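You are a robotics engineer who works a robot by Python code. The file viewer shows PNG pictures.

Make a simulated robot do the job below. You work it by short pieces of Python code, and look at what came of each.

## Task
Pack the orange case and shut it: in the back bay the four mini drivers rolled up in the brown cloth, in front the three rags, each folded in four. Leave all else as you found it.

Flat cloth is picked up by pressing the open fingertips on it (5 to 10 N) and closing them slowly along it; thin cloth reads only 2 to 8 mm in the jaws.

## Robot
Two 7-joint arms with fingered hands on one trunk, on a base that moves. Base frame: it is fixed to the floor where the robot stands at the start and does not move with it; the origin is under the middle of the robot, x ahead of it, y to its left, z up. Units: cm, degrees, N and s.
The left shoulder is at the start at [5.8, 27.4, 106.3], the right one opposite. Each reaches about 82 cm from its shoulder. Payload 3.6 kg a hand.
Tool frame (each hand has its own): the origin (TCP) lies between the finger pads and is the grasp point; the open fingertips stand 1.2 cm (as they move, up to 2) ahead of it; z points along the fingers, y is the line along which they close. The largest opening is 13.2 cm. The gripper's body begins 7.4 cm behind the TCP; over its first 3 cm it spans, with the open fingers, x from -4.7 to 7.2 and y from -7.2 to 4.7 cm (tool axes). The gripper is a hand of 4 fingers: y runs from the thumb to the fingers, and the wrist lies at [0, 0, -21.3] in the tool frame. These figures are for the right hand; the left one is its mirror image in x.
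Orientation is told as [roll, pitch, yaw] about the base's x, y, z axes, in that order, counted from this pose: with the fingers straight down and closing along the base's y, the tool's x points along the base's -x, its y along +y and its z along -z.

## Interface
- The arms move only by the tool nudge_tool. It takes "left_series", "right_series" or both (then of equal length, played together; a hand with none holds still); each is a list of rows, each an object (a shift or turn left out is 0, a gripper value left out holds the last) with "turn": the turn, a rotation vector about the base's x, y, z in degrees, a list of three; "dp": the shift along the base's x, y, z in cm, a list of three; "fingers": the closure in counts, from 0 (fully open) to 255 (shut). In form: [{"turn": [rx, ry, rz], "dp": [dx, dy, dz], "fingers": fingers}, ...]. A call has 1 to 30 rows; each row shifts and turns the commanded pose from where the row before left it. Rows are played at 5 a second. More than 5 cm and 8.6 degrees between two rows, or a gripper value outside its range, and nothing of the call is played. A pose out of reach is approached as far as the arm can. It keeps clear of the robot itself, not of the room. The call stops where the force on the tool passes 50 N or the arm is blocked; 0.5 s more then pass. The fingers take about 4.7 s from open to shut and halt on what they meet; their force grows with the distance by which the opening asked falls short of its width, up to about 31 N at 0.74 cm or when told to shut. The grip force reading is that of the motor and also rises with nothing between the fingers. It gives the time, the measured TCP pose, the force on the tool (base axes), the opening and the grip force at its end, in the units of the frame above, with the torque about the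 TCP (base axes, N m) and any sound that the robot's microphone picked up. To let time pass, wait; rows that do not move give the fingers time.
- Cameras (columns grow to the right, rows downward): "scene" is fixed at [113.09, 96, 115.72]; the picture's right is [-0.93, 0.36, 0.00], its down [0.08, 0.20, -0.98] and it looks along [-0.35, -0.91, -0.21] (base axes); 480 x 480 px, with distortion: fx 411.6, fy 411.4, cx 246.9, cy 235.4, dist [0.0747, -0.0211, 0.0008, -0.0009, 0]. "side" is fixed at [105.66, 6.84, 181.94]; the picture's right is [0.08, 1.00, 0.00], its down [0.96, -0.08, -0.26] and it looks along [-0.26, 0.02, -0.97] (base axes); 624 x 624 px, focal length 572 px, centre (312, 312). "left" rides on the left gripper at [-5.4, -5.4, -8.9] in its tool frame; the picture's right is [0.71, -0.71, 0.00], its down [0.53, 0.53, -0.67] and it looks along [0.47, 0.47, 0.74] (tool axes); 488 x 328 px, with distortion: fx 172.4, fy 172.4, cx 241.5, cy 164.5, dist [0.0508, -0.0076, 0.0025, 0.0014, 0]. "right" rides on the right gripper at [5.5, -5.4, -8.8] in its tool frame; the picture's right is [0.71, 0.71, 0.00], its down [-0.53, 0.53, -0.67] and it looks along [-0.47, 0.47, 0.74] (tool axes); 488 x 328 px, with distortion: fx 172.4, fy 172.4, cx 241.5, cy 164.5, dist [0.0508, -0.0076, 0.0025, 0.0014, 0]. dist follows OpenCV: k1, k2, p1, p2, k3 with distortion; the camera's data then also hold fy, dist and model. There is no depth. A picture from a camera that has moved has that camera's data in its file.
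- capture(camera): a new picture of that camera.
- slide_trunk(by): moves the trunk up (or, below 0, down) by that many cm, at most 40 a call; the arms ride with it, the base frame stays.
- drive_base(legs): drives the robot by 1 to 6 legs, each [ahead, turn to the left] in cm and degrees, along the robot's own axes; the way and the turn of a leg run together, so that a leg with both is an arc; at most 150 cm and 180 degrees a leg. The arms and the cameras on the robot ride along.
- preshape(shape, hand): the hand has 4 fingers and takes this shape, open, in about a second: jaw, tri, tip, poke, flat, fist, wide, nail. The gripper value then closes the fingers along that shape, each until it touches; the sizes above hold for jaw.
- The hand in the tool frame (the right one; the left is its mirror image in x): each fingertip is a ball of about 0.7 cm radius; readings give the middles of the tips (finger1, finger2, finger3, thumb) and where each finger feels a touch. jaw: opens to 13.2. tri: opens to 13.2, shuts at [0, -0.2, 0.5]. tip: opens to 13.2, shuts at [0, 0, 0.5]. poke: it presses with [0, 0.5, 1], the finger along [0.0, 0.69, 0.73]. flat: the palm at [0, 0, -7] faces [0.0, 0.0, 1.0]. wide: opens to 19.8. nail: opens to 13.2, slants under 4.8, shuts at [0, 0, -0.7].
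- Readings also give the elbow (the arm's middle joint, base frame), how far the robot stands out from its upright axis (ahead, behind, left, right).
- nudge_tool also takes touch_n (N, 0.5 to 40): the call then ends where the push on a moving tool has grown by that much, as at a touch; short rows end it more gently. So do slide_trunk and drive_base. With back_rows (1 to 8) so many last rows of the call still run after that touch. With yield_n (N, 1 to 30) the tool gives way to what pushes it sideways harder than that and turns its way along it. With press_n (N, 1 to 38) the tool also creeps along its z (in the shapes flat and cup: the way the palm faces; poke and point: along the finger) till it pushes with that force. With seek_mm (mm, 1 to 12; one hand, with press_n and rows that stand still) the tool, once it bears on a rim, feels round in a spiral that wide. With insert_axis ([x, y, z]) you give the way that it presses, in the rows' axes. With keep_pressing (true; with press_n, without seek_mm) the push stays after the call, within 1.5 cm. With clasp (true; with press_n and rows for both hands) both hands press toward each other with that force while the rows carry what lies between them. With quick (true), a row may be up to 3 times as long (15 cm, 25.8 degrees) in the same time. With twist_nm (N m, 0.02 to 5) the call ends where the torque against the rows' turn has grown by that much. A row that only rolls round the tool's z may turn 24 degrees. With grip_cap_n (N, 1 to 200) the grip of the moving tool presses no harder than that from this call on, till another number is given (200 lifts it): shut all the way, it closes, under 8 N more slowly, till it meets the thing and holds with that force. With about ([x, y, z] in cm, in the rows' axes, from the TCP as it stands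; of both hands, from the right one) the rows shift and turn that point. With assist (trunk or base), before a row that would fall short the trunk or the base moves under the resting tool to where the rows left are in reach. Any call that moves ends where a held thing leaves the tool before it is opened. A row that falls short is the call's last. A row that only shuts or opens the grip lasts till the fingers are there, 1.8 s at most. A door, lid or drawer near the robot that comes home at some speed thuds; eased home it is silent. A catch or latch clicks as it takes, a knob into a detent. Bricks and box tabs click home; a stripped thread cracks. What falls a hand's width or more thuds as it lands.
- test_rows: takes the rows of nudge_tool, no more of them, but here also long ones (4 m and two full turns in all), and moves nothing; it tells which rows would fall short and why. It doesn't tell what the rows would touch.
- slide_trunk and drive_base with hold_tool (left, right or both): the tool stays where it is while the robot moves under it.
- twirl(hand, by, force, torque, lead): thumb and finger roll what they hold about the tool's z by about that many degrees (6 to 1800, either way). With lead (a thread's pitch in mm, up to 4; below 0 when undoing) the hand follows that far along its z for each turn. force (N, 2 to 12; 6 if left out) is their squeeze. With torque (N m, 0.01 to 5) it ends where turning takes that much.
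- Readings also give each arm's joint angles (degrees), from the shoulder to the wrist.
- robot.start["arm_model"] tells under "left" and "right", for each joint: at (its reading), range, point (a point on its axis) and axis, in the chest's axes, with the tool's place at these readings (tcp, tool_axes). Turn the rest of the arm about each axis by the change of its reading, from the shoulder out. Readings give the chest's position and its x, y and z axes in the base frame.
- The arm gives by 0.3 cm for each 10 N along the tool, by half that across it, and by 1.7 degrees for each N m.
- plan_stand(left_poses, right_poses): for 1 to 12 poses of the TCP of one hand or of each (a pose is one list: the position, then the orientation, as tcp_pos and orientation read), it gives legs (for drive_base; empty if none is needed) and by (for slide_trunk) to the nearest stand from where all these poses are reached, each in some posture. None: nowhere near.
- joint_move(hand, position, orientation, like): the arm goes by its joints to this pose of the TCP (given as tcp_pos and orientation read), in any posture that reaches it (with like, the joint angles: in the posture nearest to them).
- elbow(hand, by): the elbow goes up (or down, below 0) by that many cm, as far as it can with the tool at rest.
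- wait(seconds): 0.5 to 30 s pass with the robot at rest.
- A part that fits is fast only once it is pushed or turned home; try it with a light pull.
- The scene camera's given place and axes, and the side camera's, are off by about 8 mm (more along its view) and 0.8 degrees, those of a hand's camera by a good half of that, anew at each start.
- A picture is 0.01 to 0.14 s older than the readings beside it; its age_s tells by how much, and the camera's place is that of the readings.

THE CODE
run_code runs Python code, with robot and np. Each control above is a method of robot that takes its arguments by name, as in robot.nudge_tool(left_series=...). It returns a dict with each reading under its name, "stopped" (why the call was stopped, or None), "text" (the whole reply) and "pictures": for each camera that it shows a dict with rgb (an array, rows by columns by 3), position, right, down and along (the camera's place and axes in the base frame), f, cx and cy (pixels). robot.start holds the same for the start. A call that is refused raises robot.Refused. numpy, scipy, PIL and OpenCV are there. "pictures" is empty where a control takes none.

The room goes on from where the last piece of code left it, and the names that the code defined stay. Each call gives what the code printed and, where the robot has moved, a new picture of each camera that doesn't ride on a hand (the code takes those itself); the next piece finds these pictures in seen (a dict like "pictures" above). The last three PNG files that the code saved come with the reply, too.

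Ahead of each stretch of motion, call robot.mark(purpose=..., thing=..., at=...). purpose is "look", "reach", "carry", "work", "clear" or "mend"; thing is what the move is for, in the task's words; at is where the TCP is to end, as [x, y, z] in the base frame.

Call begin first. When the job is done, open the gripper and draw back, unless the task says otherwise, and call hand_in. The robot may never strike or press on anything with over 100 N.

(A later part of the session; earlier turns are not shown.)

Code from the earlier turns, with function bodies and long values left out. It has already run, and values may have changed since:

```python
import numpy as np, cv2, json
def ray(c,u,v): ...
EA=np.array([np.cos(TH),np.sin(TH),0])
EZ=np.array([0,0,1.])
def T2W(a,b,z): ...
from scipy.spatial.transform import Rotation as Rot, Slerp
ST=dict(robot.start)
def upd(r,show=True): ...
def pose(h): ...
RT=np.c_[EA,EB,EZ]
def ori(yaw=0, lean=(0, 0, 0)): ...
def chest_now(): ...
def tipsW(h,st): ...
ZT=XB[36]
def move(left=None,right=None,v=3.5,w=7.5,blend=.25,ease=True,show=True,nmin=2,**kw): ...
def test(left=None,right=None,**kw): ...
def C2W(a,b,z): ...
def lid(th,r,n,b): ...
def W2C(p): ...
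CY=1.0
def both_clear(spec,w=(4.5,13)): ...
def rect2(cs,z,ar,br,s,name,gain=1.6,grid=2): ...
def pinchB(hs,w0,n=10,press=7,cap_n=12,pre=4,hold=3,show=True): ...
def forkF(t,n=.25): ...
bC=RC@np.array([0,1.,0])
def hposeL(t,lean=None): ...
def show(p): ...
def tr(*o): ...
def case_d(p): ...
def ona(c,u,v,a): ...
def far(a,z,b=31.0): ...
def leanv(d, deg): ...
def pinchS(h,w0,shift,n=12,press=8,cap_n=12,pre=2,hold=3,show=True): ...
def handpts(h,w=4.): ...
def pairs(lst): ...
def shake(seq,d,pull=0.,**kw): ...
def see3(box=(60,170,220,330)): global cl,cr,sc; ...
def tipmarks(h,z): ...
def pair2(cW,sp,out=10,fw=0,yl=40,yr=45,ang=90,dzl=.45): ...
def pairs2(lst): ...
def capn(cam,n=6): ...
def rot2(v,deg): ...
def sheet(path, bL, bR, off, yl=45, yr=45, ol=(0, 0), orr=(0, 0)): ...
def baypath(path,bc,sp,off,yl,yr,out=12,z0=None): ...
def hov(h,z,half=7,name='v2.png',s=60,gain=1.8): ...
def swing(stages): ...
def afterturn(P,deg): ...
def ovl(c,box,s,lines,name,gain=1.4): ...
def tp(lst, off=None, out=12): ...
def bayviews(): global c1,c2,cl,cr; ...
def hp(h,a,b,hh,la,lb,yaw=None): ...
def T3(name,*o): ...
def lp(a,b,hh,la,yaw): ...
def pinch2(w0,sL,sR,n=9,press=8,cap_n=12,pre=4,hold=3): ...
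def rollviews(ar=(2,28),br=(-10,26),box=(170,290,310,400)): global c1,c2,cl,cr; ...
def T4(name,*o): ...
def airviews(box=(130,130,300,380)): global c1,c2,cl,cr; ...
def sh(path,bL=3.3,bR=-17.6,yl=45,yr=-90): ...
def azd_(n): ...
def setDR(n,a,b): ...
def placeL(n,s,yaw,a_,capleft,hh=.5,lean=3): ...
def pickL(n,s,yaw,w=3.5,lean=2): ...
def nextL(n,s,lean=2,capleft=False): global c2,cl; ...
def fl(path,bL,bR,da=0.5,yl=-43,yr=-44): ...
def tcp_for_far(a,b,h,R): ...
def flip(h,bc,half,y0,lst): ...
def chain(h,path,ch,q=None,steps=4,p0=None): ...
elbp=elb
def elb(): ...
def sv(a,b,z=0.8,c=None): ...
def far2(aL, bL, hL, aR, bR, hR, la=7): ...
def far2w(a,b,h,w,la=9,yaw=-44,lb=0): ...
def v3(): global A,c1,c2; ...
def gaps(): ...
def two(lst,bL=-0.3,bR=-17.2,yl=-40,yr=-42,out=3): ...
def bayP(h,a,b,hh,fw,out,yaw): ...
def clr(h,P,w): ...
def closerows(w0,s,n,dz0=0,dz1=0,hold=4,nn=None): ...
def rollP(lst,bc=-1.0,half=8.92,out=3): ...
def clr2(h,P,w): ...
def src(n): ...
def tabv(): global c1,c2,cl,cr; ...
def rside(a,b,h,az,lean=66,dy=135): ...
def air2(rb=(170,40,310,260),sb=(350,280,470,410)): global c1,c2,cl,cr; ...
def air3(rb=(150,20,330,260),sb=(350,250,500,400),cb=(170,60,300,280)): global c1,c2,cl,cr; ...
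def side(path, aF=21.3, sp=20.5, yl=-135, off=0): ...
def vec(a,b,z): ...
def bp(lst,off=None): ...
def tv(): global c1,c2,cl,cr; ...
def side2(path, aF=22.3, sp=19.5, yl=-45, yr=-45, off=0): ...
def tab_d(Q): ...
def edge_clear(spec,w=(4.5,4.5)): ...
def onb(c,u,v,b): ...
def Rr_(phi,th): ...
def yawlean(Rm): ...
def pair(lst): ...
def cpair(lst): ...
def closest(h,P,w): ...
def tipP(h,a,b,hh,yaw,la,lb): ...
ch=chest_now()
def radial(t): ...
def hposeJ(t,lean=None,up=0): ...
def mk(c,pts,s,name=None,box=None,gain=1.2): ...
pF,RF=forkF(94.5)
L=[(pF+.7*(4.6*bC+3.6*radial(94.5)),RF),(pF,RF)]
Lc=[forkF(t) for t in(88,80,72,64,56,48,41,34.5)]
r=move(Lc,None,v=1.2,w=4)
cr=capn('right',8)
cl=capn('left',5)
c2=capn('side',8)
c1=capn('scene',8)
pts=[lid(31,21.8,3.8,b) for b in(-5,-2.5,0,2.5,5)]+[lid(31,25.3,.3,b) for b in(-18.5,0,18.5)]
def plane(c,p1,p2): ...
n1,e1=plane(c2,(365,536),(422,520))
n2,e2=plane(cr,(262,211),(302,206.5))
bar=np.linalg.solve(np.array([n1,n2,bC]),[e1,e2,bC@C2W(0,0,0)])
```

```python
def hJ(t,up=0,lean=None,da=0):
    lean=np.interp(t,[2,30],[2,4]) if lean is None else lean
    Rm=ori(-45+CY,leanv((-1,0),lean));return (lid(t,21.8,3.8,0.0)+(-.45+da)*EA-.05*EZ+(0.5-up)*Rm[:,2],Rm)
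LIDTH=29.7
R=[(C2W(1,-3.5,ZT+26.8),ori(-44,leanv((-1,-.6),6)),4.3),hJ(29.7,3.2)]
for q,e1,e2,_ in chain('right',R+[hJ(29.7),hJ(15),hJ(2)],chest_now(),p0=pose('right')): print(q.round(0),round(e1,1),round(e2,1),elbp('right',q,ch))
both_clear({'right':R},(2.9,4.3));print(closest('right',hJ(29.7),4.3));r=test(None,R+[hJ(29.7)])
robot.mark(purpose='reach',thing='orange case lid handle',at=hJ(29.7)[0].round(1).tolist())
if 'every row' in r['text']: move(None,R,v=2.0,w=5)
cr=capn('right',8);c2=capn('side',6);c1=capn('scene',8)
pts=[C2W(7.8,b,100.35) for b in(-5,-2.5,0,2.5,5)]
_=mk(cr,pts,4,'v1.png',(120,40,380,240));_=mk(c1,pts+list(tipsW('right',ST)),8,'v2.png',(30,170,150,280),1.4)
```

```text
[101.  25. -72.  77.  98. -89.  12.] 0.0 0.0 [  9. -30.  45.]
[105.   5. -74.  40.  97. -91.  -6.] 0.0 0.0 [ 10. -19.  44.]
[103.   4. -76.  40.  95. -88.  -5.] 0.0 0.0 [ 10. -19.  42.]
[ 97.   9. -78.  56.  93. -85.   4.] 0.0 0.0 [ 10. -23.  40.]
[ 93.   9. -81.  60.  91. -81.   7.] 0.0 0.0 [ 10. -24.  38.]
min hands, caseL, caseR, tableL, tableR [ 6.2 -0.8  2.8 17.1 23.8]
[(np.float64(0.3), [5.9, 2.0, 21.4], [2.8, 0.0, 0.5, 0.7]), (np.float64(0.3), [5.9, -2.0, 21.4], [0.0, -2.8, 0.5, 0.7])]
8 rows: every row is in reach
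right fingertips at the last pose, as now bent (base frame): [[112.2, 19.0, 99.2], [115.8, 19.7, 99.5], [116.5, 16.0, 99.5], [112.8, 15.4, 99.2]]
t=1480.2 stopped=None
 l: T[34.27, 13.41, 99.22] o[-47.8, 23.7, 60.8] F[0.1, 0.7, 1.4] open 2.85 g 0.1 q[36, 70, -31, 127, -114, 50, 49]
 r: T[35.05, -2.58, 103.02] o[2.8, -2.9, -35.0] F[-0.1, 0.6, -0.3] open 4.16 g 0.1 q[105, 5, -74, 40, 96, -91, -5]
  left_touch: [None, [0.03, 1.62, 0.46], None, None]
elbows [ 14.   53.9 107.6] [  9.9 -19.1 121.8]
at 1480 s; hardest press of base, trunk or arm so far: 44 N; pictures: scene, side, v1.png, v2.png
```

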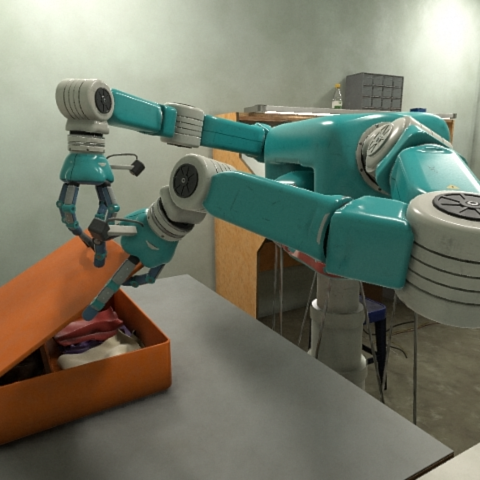

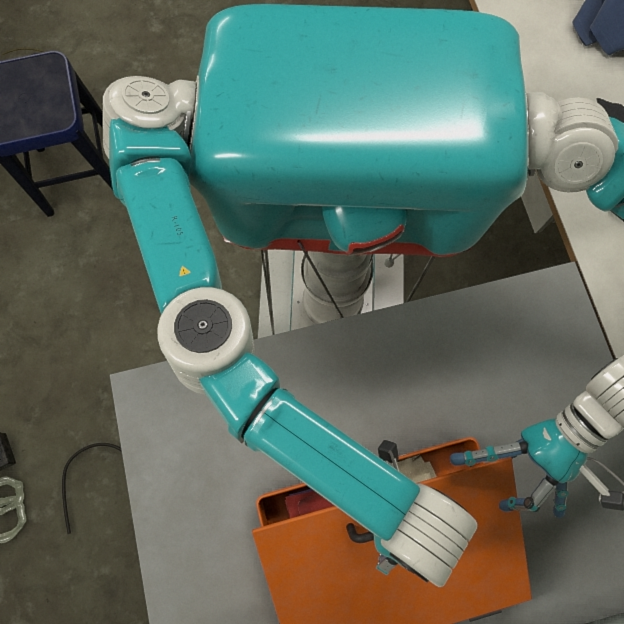

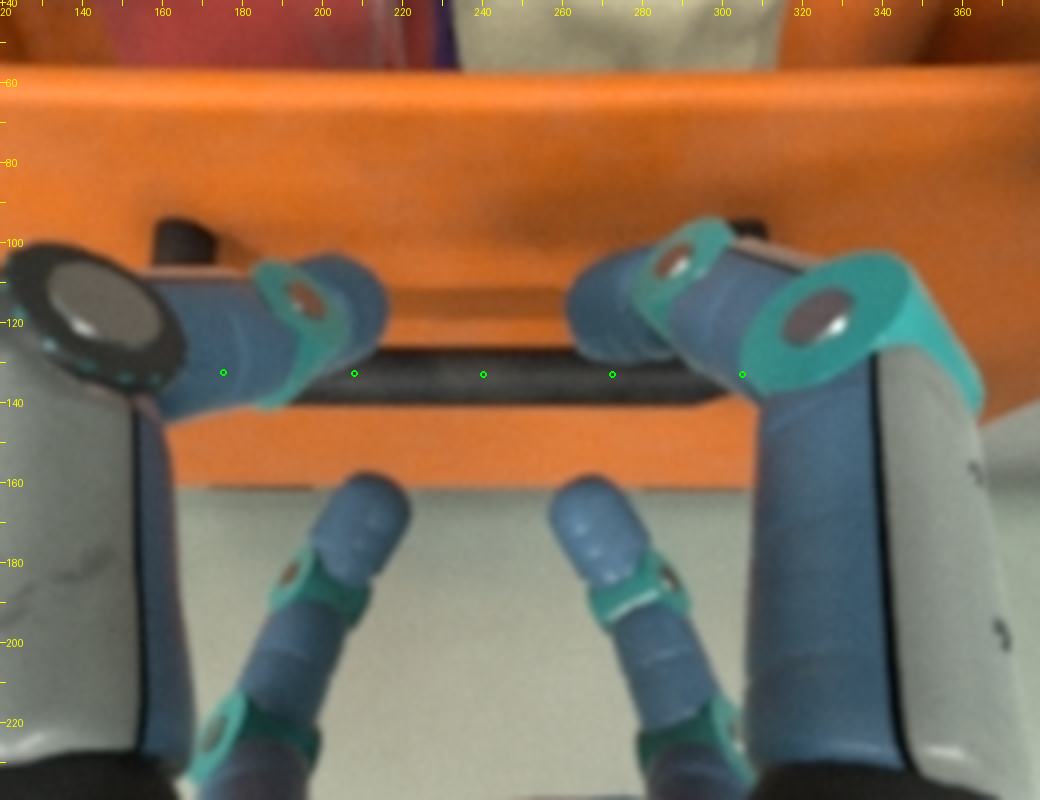

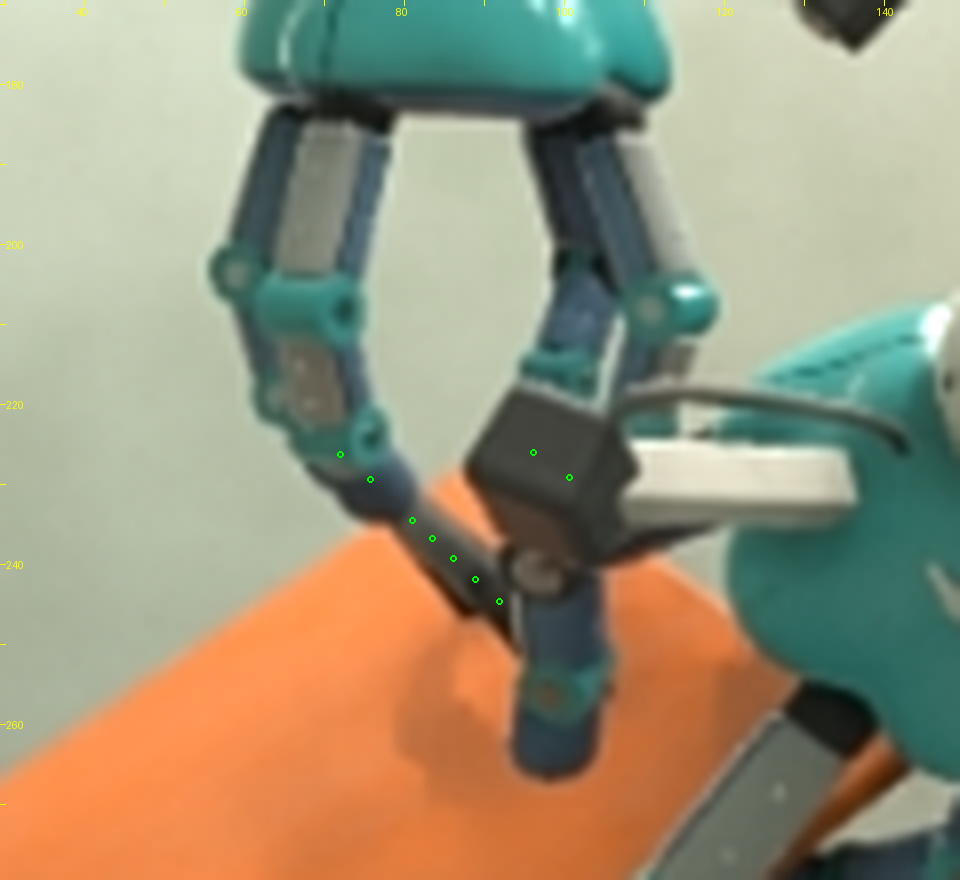

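```python
P=hJ(29.7,da=-.1)
r=move(None,[P],v=1.0,touch_n=2.5)
if not r['stopped']:
    r=upd(robot.nudge_tool(right_series=closerows(4.2,(0,0),8,dz1=-.25,hold=3),grip_cap_n=14))
print(r.get('right_touch'),r.get('left_touch'));gaps()
cr=capn('right',8);c1=capn('scene',8)
_=mk(cr,[],4,'v1.png',(120,60,380,260));_=mk(c1,[],8,'v2.png',(30,170,150,280),1.4)
```

```text
t=1482.2 stopped=None
 l: T[34.26, 13.4, 99.19] o[-47.8, 23.7, 60.8] F[-0.1, 0.5, 0.4] open 2.94 g 0.0 q[36, 70, -31, 127, -114, 50, 49]
 r: T[35.16, -2.65, 99.89] o[2.8, -3.0, -35.0] F[0.3, 0.8, 0.7] open 4.19 g 0.0 q[102, 5, -75, 42, 94, -89, -4]
  left_touch: [None, [0.03, 1.84, 0.42], None, None]
  right_touch: [None, None, None, [0.44, -3.06, 1.25]]
elbows [ 14.   53.9 107.6] [ 10.1 -19.5 120.1]
t=1486.1 stopped=stopped in row 11 (right hand): the held thing left the tool; the commanded pose is now the measured one
 l: T[34.28, 13.4, 99.2] o[-47.8, 23.7, 60.8] F[0.0, 0.5, 1.1] open 2.97 g 0.2 q[36, 70, -31, 127, -114, 50, 49]
 r: T[35.18, -2.57, 99.63] o[2.8, -2.9, -35.0] F[0.3, 0.7, -0.8] open 1.08 g 0.1 q[102, 4, -75, 42, 94, -88, -4]
  left_mean force: [-0.06, 0.43, 0.99]
  left_touch: [None, [-0.02, 1.77, 0.43], None, None]
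  right_mean force: [0.94, 0.68, -0.23]
  right_touch: [None, None, [-1.25, -0.3, -0.42], None]
  stopped in row 11 (right hand): the held thing left the tool; the commanded pose is now the measured one
elbows [ 14.   53.9 107.6] [ 10.2 -19.5 119.9]
[None, None, [-1.25, -0.3, -0.42], None] [None, [-0.02, 1.77, 0.43], None, None]
left opposite tips 18.86 4.42 open 2.97
right opposite tips 1.52 2.27 open 1.08
at 1487 s; hardest press of base, trunk or arm so far: 44 N; pictures: scene, side, v1.png, v2.png
```

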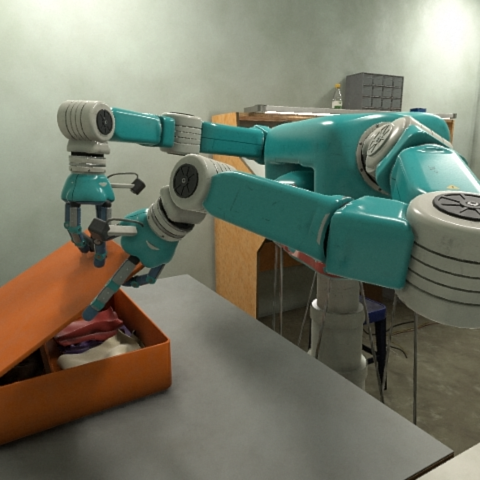

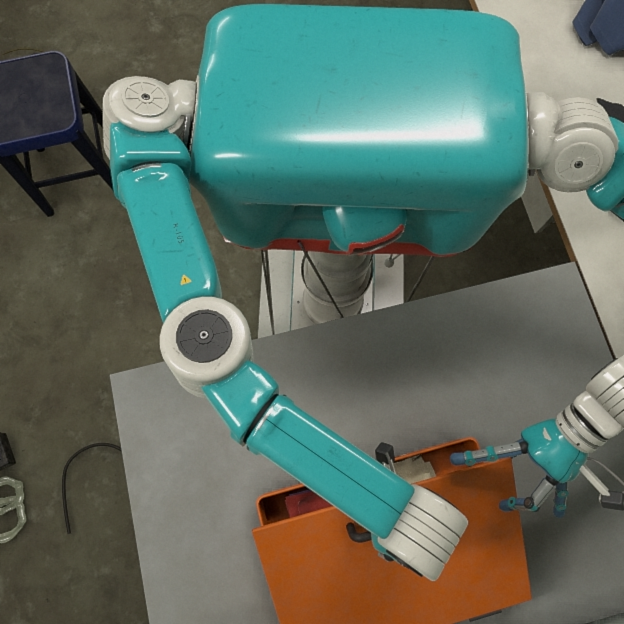

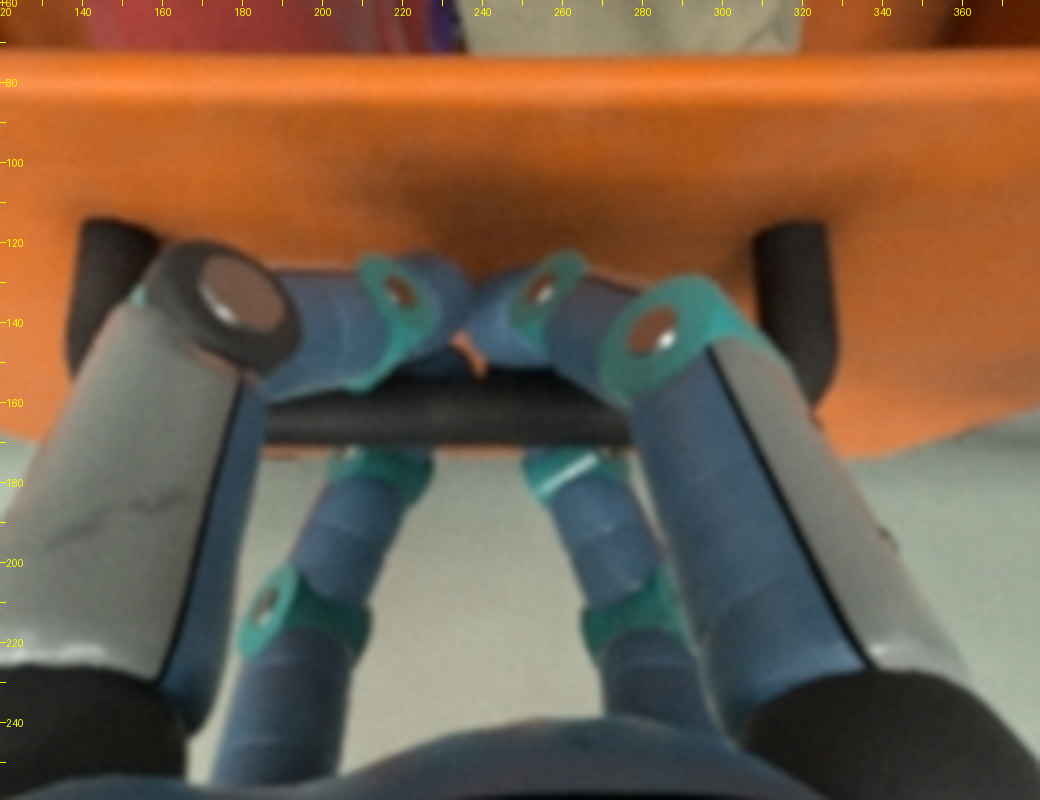

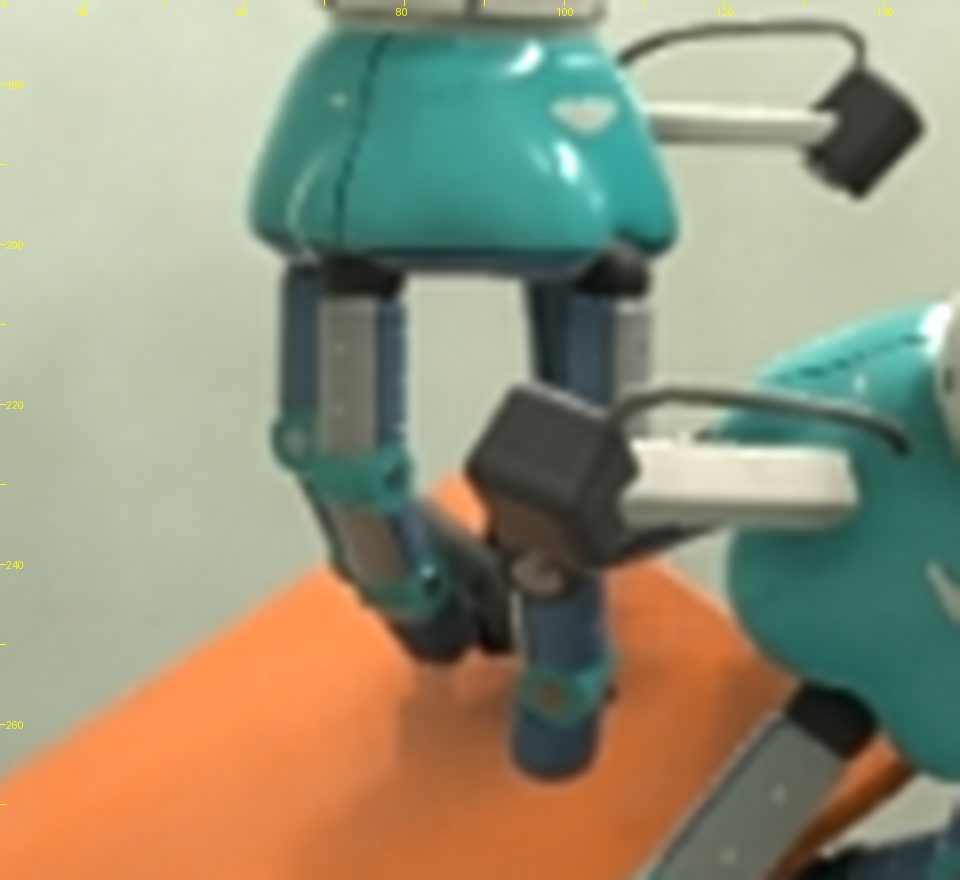

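```python
p,Rm=pose('right');d=lid(31.5,21.8,3.8,0)-lid(29.7,21.8,3.8,0)
robot.mark(purpose='work',thing='orange case lid',at=(p+d).round(1).tolist())
r=upd(robot.nudge_tool(right_series=[{'dp':(d/3).tolist(),'fingers':255}]+[{'dp':(d/3).tolist()}]*2+[{'dp':[0,0,0]}]*3,grip_cap_n=14));gaps()
cr=capn('right',6);cl=capn('left',6)
_=mk(cr,[],4,'v1.png',(120,60,380,260));_=mk(cl,[],2.2,'v2.png')
```

```text
t=1487.9 stopped=None
 l: T[34.31, 13.4, 99.23] o[-47.8, 23.7, 60.8] F[0.2, 0.4, 2.1] open 2.85 g 0.0 q[36, 70, -31, 127, -114, 50, 49]
 r: T[35.72, -2.55, 100.05] o[2.8, -2.9, -35.0] F[1.0, -0.1, -2.7] open 0.23 g 13.8 q[103, 3, -75, 38, 94, -89, -6]
  left_mean force: [0.24, 0.4, 2.11]
  right_mean force: [0.51, -0.09, -2.21]
elbows [ 14.   53.9 107.6] [ 10.  -18.6 120.1]
left opposite tips 18.99 4.25 open 2.85
right opposite tips 1.19 1.27 open 0.23
at 1488 s; hardest press of base, trunk or arm so far: 44 N; pictures: scene, side, v1.png, v2.png
```

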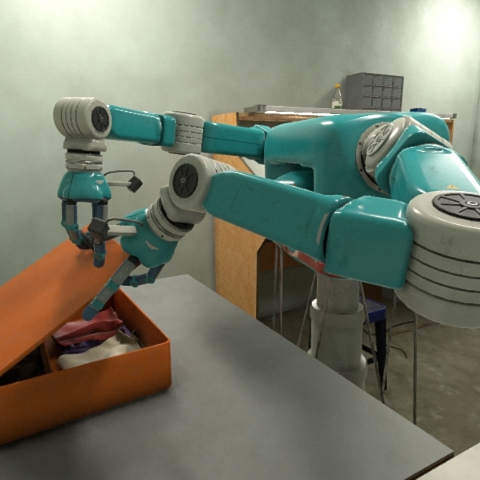

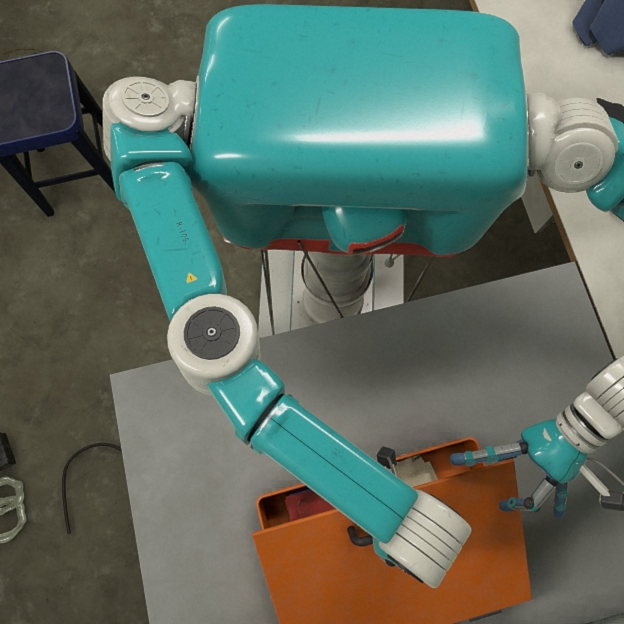

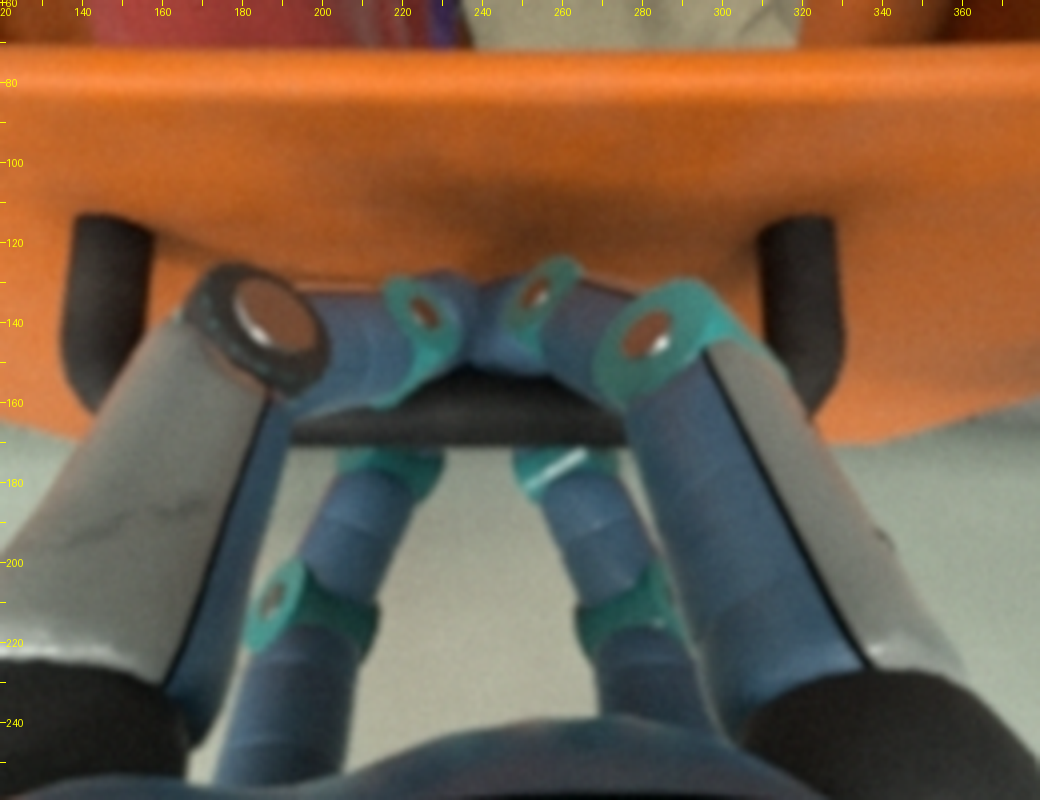

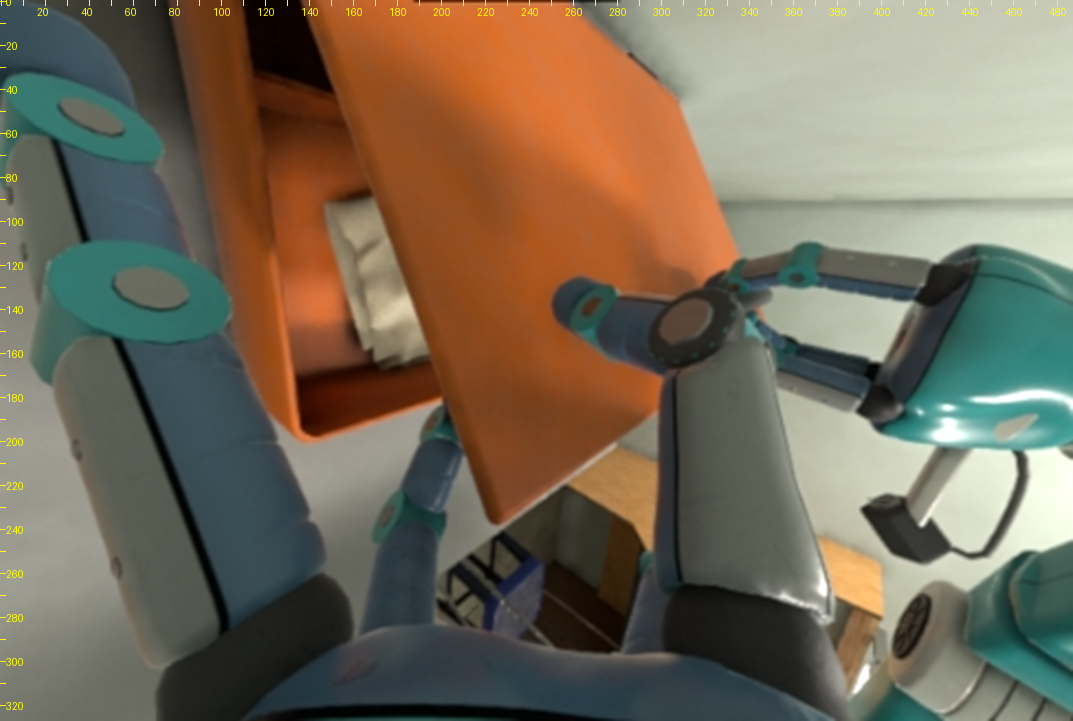

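```python
p,Rm=pose('right');OFFH=p-lid(31.5,21.8,3.8,0)
def hK(t): return (lid(t,21.8,3.8,0)+OFFH,ori(-45+CY,leanv((-1,0),np.interp(t,[3,30],[0,4]))))
pl,Rl=pose('left');dW=RT@(4.6*bC+3.6*radial(31.5));print((RT.T@dW).round(2))
L0=[(pl+1.25*dW-.1*EZ,Rl)]
LIDTH=31.5;both_clear({'left':L0},(2.85,.3))
S2=Slerp([0,1],Rot.from_matrix([Rl,ori(80,leanv((-.3,1),20))]))
ts=(25,18,11,6,3.4);pe=T2W(20,29,ZT+20)
L=[(L0[0][0]+(pe-L0[0][0])*s,S2(s).as_matrix()) for s in(.25,.5,.75,.92,1)];R=[hK(t) for t in ts]
for h,Pth in(('left',L0+L),('right',R)):
    for q,e1,e2,_ in chain(h,Pth,chest_now(),p0=pose(h)): print(h,q.round(0),round(e1,1),round(e2,1),elbp(h,q,chest_now()))
r=test(L0+L,[(None,None)]+R)
```

```text
[-3.15  4.55  1.88]
min hands, caseL, caseR, tableL, tableR [ 7.1 -0.2  0.8 17.4 20.9]
left [  22.   87.  -19.  135. -103.   41.   46.] 0.0 0.0 [ 8. 59. 36.]
left [ 20.  94. -17. 138. -96.  44.  49.] 0.0 0.0 [ 7. 60. 40.]
left [ 17. 102. -15. 139. -88.  46.  51.] 0.0 0.0 [ 5. 60. 43.]
left [ 14. 110. -15. 140. -78.  46.  50.] 0.0 0.0 [ 4. 59. 47.]
left [ 14. 115. -17. 141. -73.  47.  49.] 0.0 0.0 [ 3. 58. 50.]
left [ 14. 116. -17. 141. -71.  48.  48.] 0.0 0.0 [ 3. 58. 50.]
right [100.   6. -76.  47.  94. -88.  -2.] 0.0 0.0 [ 10. -21.  41.]
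right [ 97.   7. -77.  52.  93. -86.   2.] 0.0 0.0 [ 10. -22.  40.]
right [ 95.   8. -78.  56.  92. -85.   4.] 0.0 0.0 [ 10. -23.  39.]
right [ 93.   8. -79.  57.  92. -84.   5.] 0.0 0.0 [ 10. -23.  38.]
right [ 92.   8. -79.  57.  91. -83.   5.] 0.0 0.0 [ 10. -23.  37.]
10 rows: every row is in reach
left fingertips at the last pose, as now bent (base frame): [[94.3, 55.7, 95.8], [92.1, 46.1, 97.0], [93.6, 37.6, 101.3], [96.3, 46.1, 97.5]]
right fingertips at the last pose, as now bent (base frame): [[109.3, 17.0, 90.3], [110.1, 17.2, 90.3], [110.2, 16.4, 90.3], [109.3, 16.2, 90.2]]
at 1488 s; hardest press of base, trunk or arm so far: 44 N; pictures: scene, side
```

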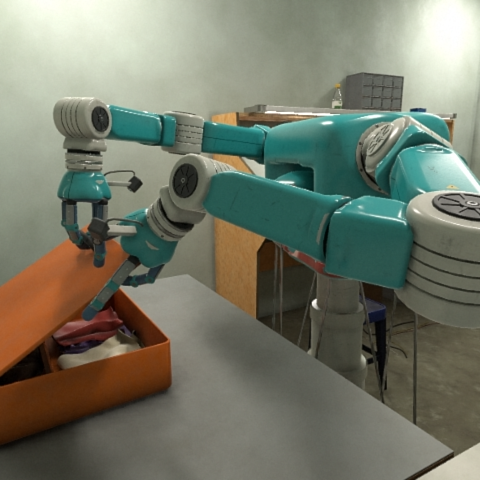

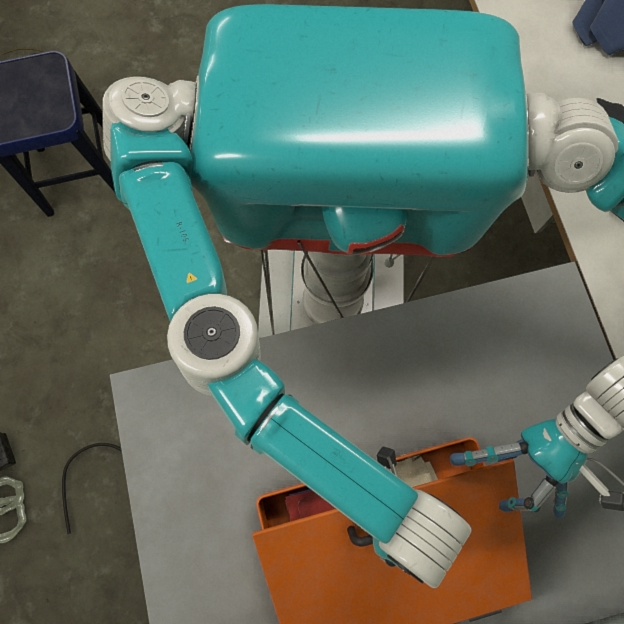

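```python
S2=Slerp([0,1],Rot.from_matrix([Rl,ori(50,leanv((-.1,1),8))]));pe=T2W(27,28,ZT+20)
L0=[(pl+1.15*dW-.1*EZ,Rl)]
L=[(L0[0][0]+(pe-L0[0][0])*s,S2(u).as_matrix()) for s,u in((.3,.25),(.55,.5),(.78,.75),(.93,.92),(1,1))]
for q,e1,e2,_ in chain('left',L0+L,chest_now(),p0=pose('left')): print(q.round(0),round(e1,1),round(e2,1),elbp('left',q,chest_now()))
for t,P in zip((31.5,)+ts,L0+L):
    LIDTH=t;print(t,closest('left',P,2.85)[0])
LIDTH=31.5
r=test(L0+L,[(None,None)]+R)
```

```text
[  24.   85.  -20.  134. -104.   42.   46.] 0.0 0.0 [ 9. 59. 35.]
[ 27.  89. -22. 132. -92.  51.  37.] 0.0 0.0 [ 9. 59. 38.]
[ 33.  89. -24. 130. -86.  63.  32.] 0.0 0.0 [10. 58. 38.]
[ 39.  87. -29. 127. -84.  76.  29.] 0.0 0.0 [11. 57. 38.]
[ 44.  85. -32. 125. -83.  85.  27.] 0.0 0.0 [12. 57. 38.]
[ 45.  84. -34. 125. -83.  89.  27.] 0.0 0.0 [13. 56. 38.]
31.5 (np.float64(2.5), [2.3, 21.4, 21.7], [0.0, 2.1, 0.5, 0.7])
25 (np.float64(5.4), [4.3, 23.1, 23.2], [0.0, -2.1, 0.5, 0.7])
18 (np.float64(8.1), [3.4, 25.3, 22.0], [0.0, -2.1, 0.5, 0.7])
11 (np.float64(10.2), [-5.0, 21.7, 22.7], [9.3, 0.0, -0.4, 0.7])
6 (np.float64(11.8), [-5.7, 23.2, 21.8], [9.3, 0.0, -0.4, 0.7])
3.4 (np.float64(12.7), [-6.0, 23.9, 21.3], [9.3, 0.0, -0.4, 0.7])
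11 rows: every row is in reach
left fingertips at the last pose, as now bent (base frame): [[106.1, 54.7, 97.8], [99.4, 47.4, 97.1], [96.3, 38.5, 99.4], [103.0, 45.3, 97.4]]
right fingertips at the last pose, as now bent (base frame): [[109.4, 17.0, 90.3], [110.1, 17.2, 90.3], [110.3, 16.4, 90.3], [109.4, 16.2, 90.2]]
at 1488 s; hardest press of base, trunk or arm so far: 44 N; pictures: scene, side
```

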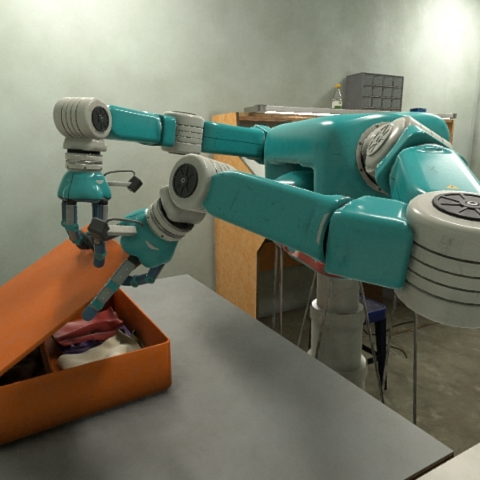

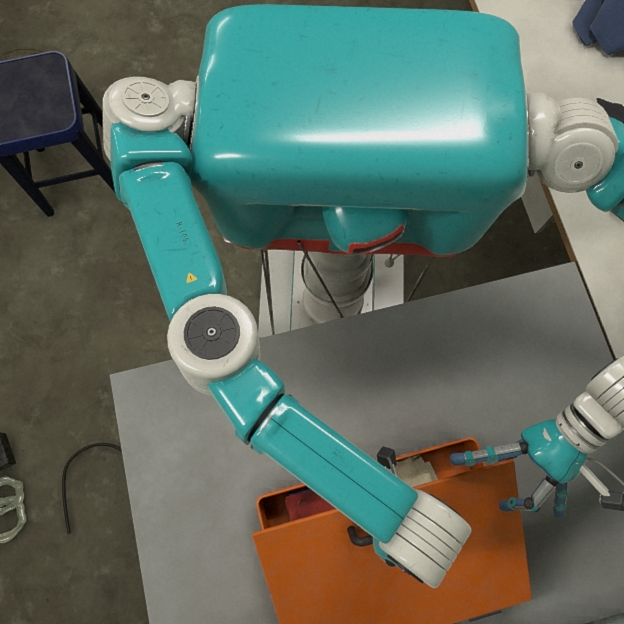

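```python
robot.mark(purpose='clear',thing='orange case lid (left hand)',at=L0[0][0].round(1).tolist())
r=move(L0,None,v=1.4)
if not r['stopped'] and r['right_force'][2]<-1.0:
    robot.mark(purpose='work',thing='orange case lid',at=R[-1][0].round(1).tolist())
    r=move(L,R,v=1.1,w=5)
    LIDTH=3.4
print(r['text'][-500:])
cr=capn('right',6);c1=capn('scene',8)
_=mk(cr,[],2.2,'v1.png');_=mk(c1,[],6,'v2.png',(0,220,200,420),1.4)
```

```text
t=1489.6 stopped=None
 l: T[30.65, 18.65, 101.26] o[-47.8, 23.7, 60.8] F[0.4, 0.6, 1.9] open 2.88 g 0.1 q[23, 85, -20, 135, -104, 42, 46]
 r: T[35.71, -2.55, 100.05] o[2.8, -2.9, -35.0] F[1.4, 0.0, -2.7] open 0.23 g 14.3 q[103, 3, -75, 38, 94, -89, -6]
elbows [  8.6  58.8 113.1] [ 10.  -18.6 120.1]
t=1492.7 stopped=None
 l: T[26.95, 27.94, 97.88] o[-5.7, 5.6, 58.9] F[0.5, 0.4, 2.0] open 2.88 g 0.1 q[46, 84, -33, 125, -83, 89, 27]
 r: T[30.75, -2.66, 90.54] o[-0.1, -0.2, -35.0] F[1.8, 1.6, -1.7] open 0.23 g 13.4 q[92, 8, -78, 57, 90, -84, 5]
elbows [ 12.7  56.2 115.7] [ 10.4 -23.1 114.8]
4, 89.9, -84.4, 5.2]
right_elbow: [92.89, -6.62, 114.78]
left joints allow a turn about the tool's z of: [200.0, -140.0]
right joints allow a turn about the tool's z of: [160.0, -170.0]
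trunk travel left (down, up): [-42.4, 25.2]
robot x, y, heading: [60.32, 17.24, -6.6]
stands out: [53.0, 26.0, 64.0, 35.0]
chest position: [61.26, 16.88, 114.66]
chest axes: [[0.9926, -0.1176, -0.0302], [0.1177, 0.993, 0.0], [0.03, -0.0035, 0.9995]]
hardest press of base, trunk or arm so far: 44 N
stops so far: 1
at 1493 s; hardest press of base, trunk or arm so far: 44 N; pictures: scene, side, v1.png, v2.png
```

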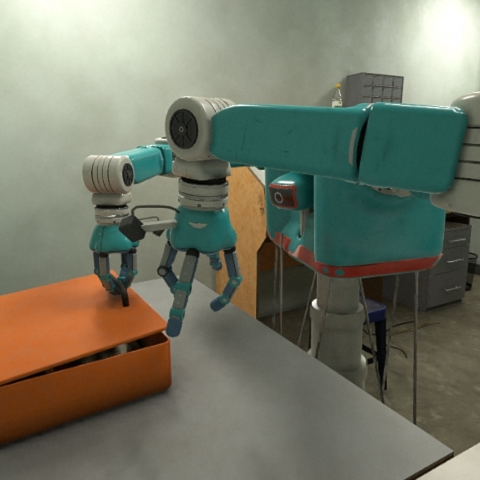

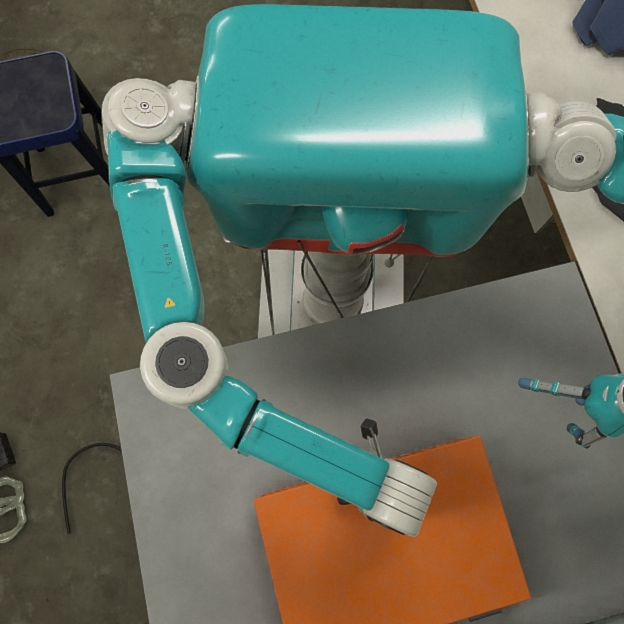

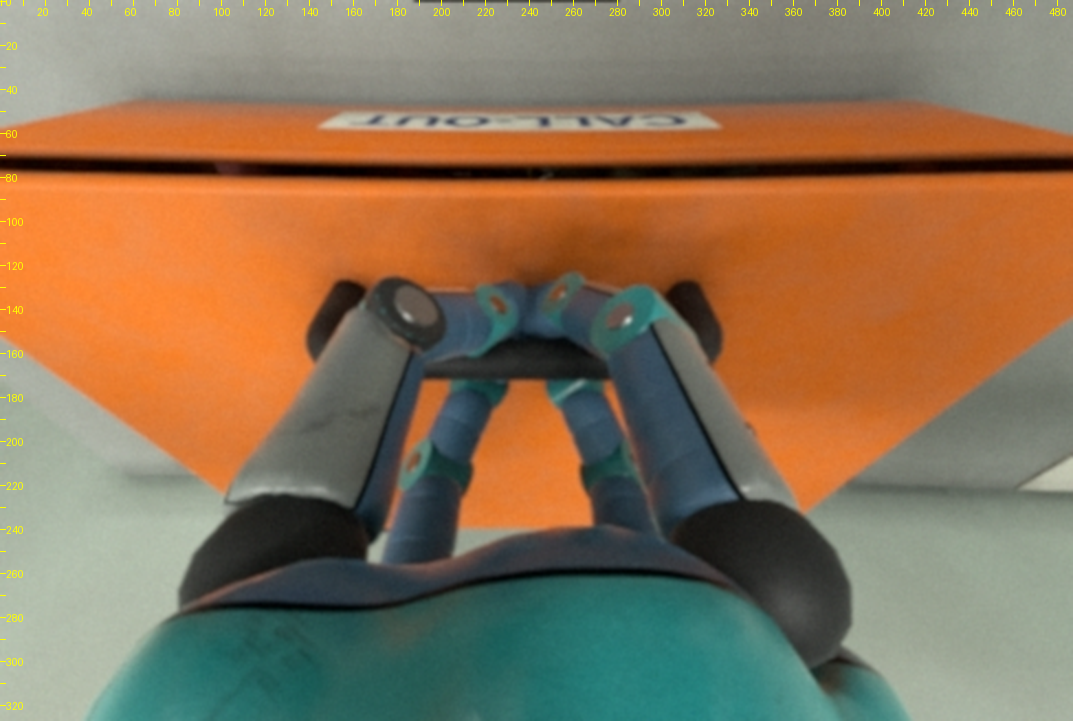

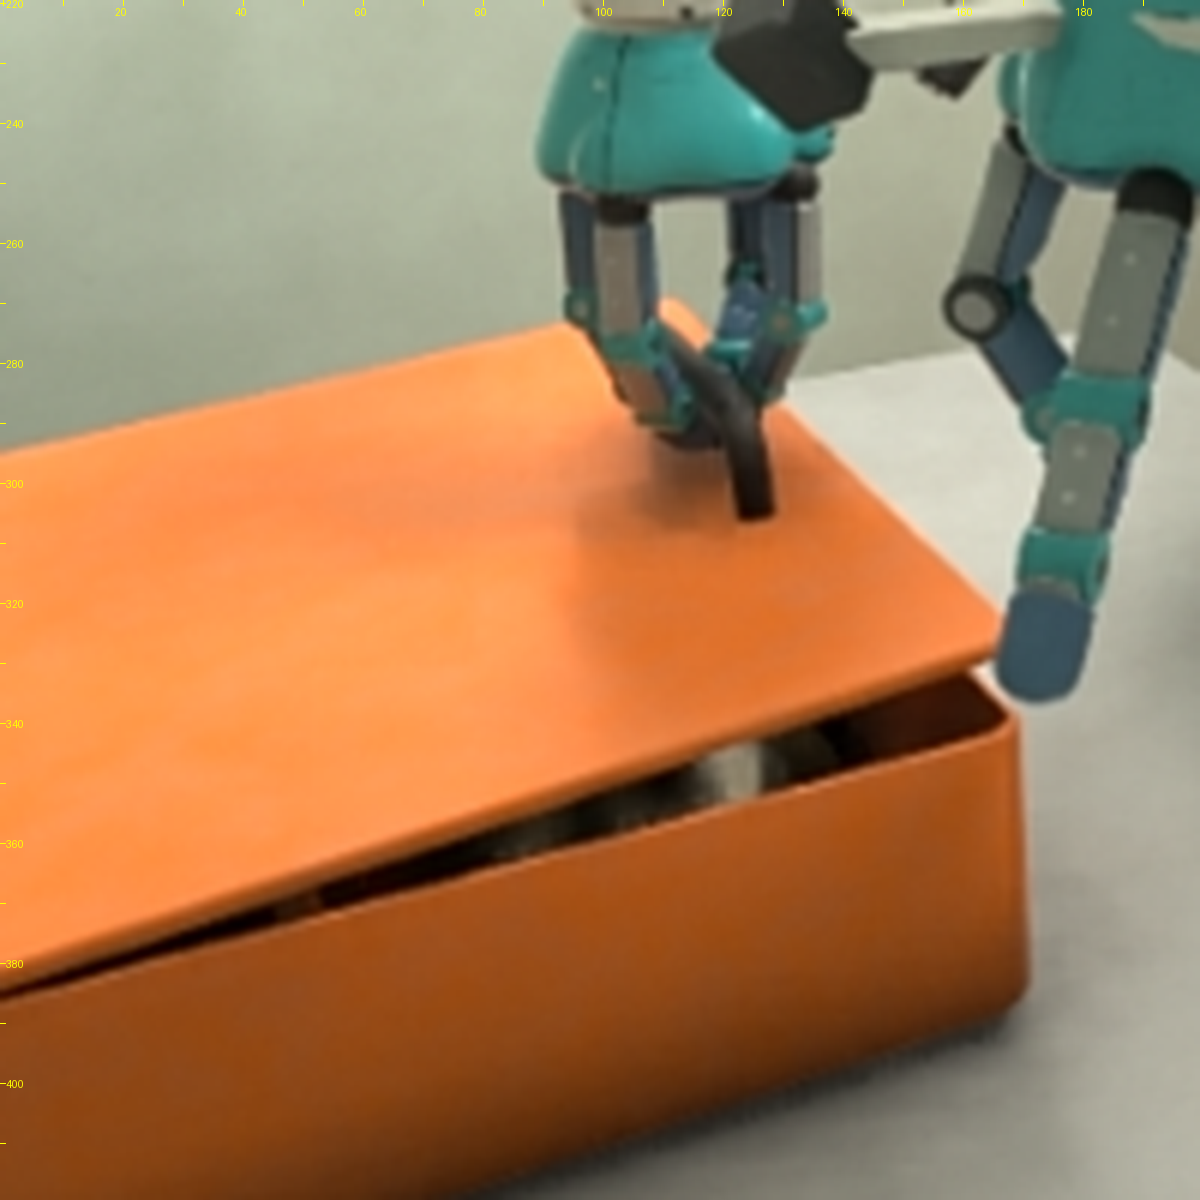

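```python
p,_=pose('right')
robot.mark(purpose='work',thing='orange case lid: press it home',at=(p-2.6*EZ).round(1).tolist())
rows=[{'dp':(-.22*EZ-.04*EA).tolist()}]*4+[{'dp':(-.25*EZ).tolist()}]*4+[{'dp':(-.13*EZ).tolist()}]*10
r=upd(robot.nudge_tool(right_series=rows,touch_n=18))
print([l for l in r['text'].split('\n') if 'sound' in l.lower() or 'click' in l.lower() or 'thud' in l.lower() or 'heard' in l.lower()]);print(r.keys())
cr=capn('right',6);c1=capn('scene',8)
_=mk(cr,[],2.2,'v1.png');_=mk(c1,[],6,'v2.png',(0,220,200,420),1.4)
```

```text
t=1494.5 stopped=stopped in row 7 (right hand): the held thing left the tool; the commanded pose is now the measured one
 l: T[26.98, 28.02, 97.86] o[-5.8, 5.6, 58.9] F[0.6, 0.5, 2.1] open 2.88 g 0.1 q[45, 84, -34, 125, -84, 88, 27]
 r: T[30.52, -2.66, 89.07] o[-0.1, -0.2, -35.0] F[0.0, 0.8, 0.7] open 0.18 g 8.9 q[91, 7, -80, 58, 90, -82, 6]
  stopped in row 7 (right hand): the held thing left the tool; the commanded pose is now the measured one
elbows [ 12.7  56.2 115.8] [ 10.3 -23.  114.3]
[]
dict_keys(['stopped', 'text', 'time', 'left_tcp_pos', 'left_orientation', 'left_force', 'left_wrist_torque', 'left_opening', 'left_grasp_force', 'left_shape', 'left_fingertips', 'left_joint angles', 'left_elbow', 'right_tcp_pos', 'right_orientation', 'right_force', 'right_wrist_torque', 'right_opening', 'right_grasp_force', 'right_shape', 'right_fingertips', 'right_joint angles', 'right_elbow', "right joints allow a turn about the tool's z of", 'trunk travel left (down, up)', 'robot x, y, heading', 'stands out', 'chest position', 'chest axes', 'hardest press of base, trunk or arm so far', 'stops so far', 'stopped in row 7 (right hand)', 'pictures'])
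at 1495 s; hardest press of base, trunk or arm so far: 44 N; pictures: scene, side, v1.png, v2.png
```

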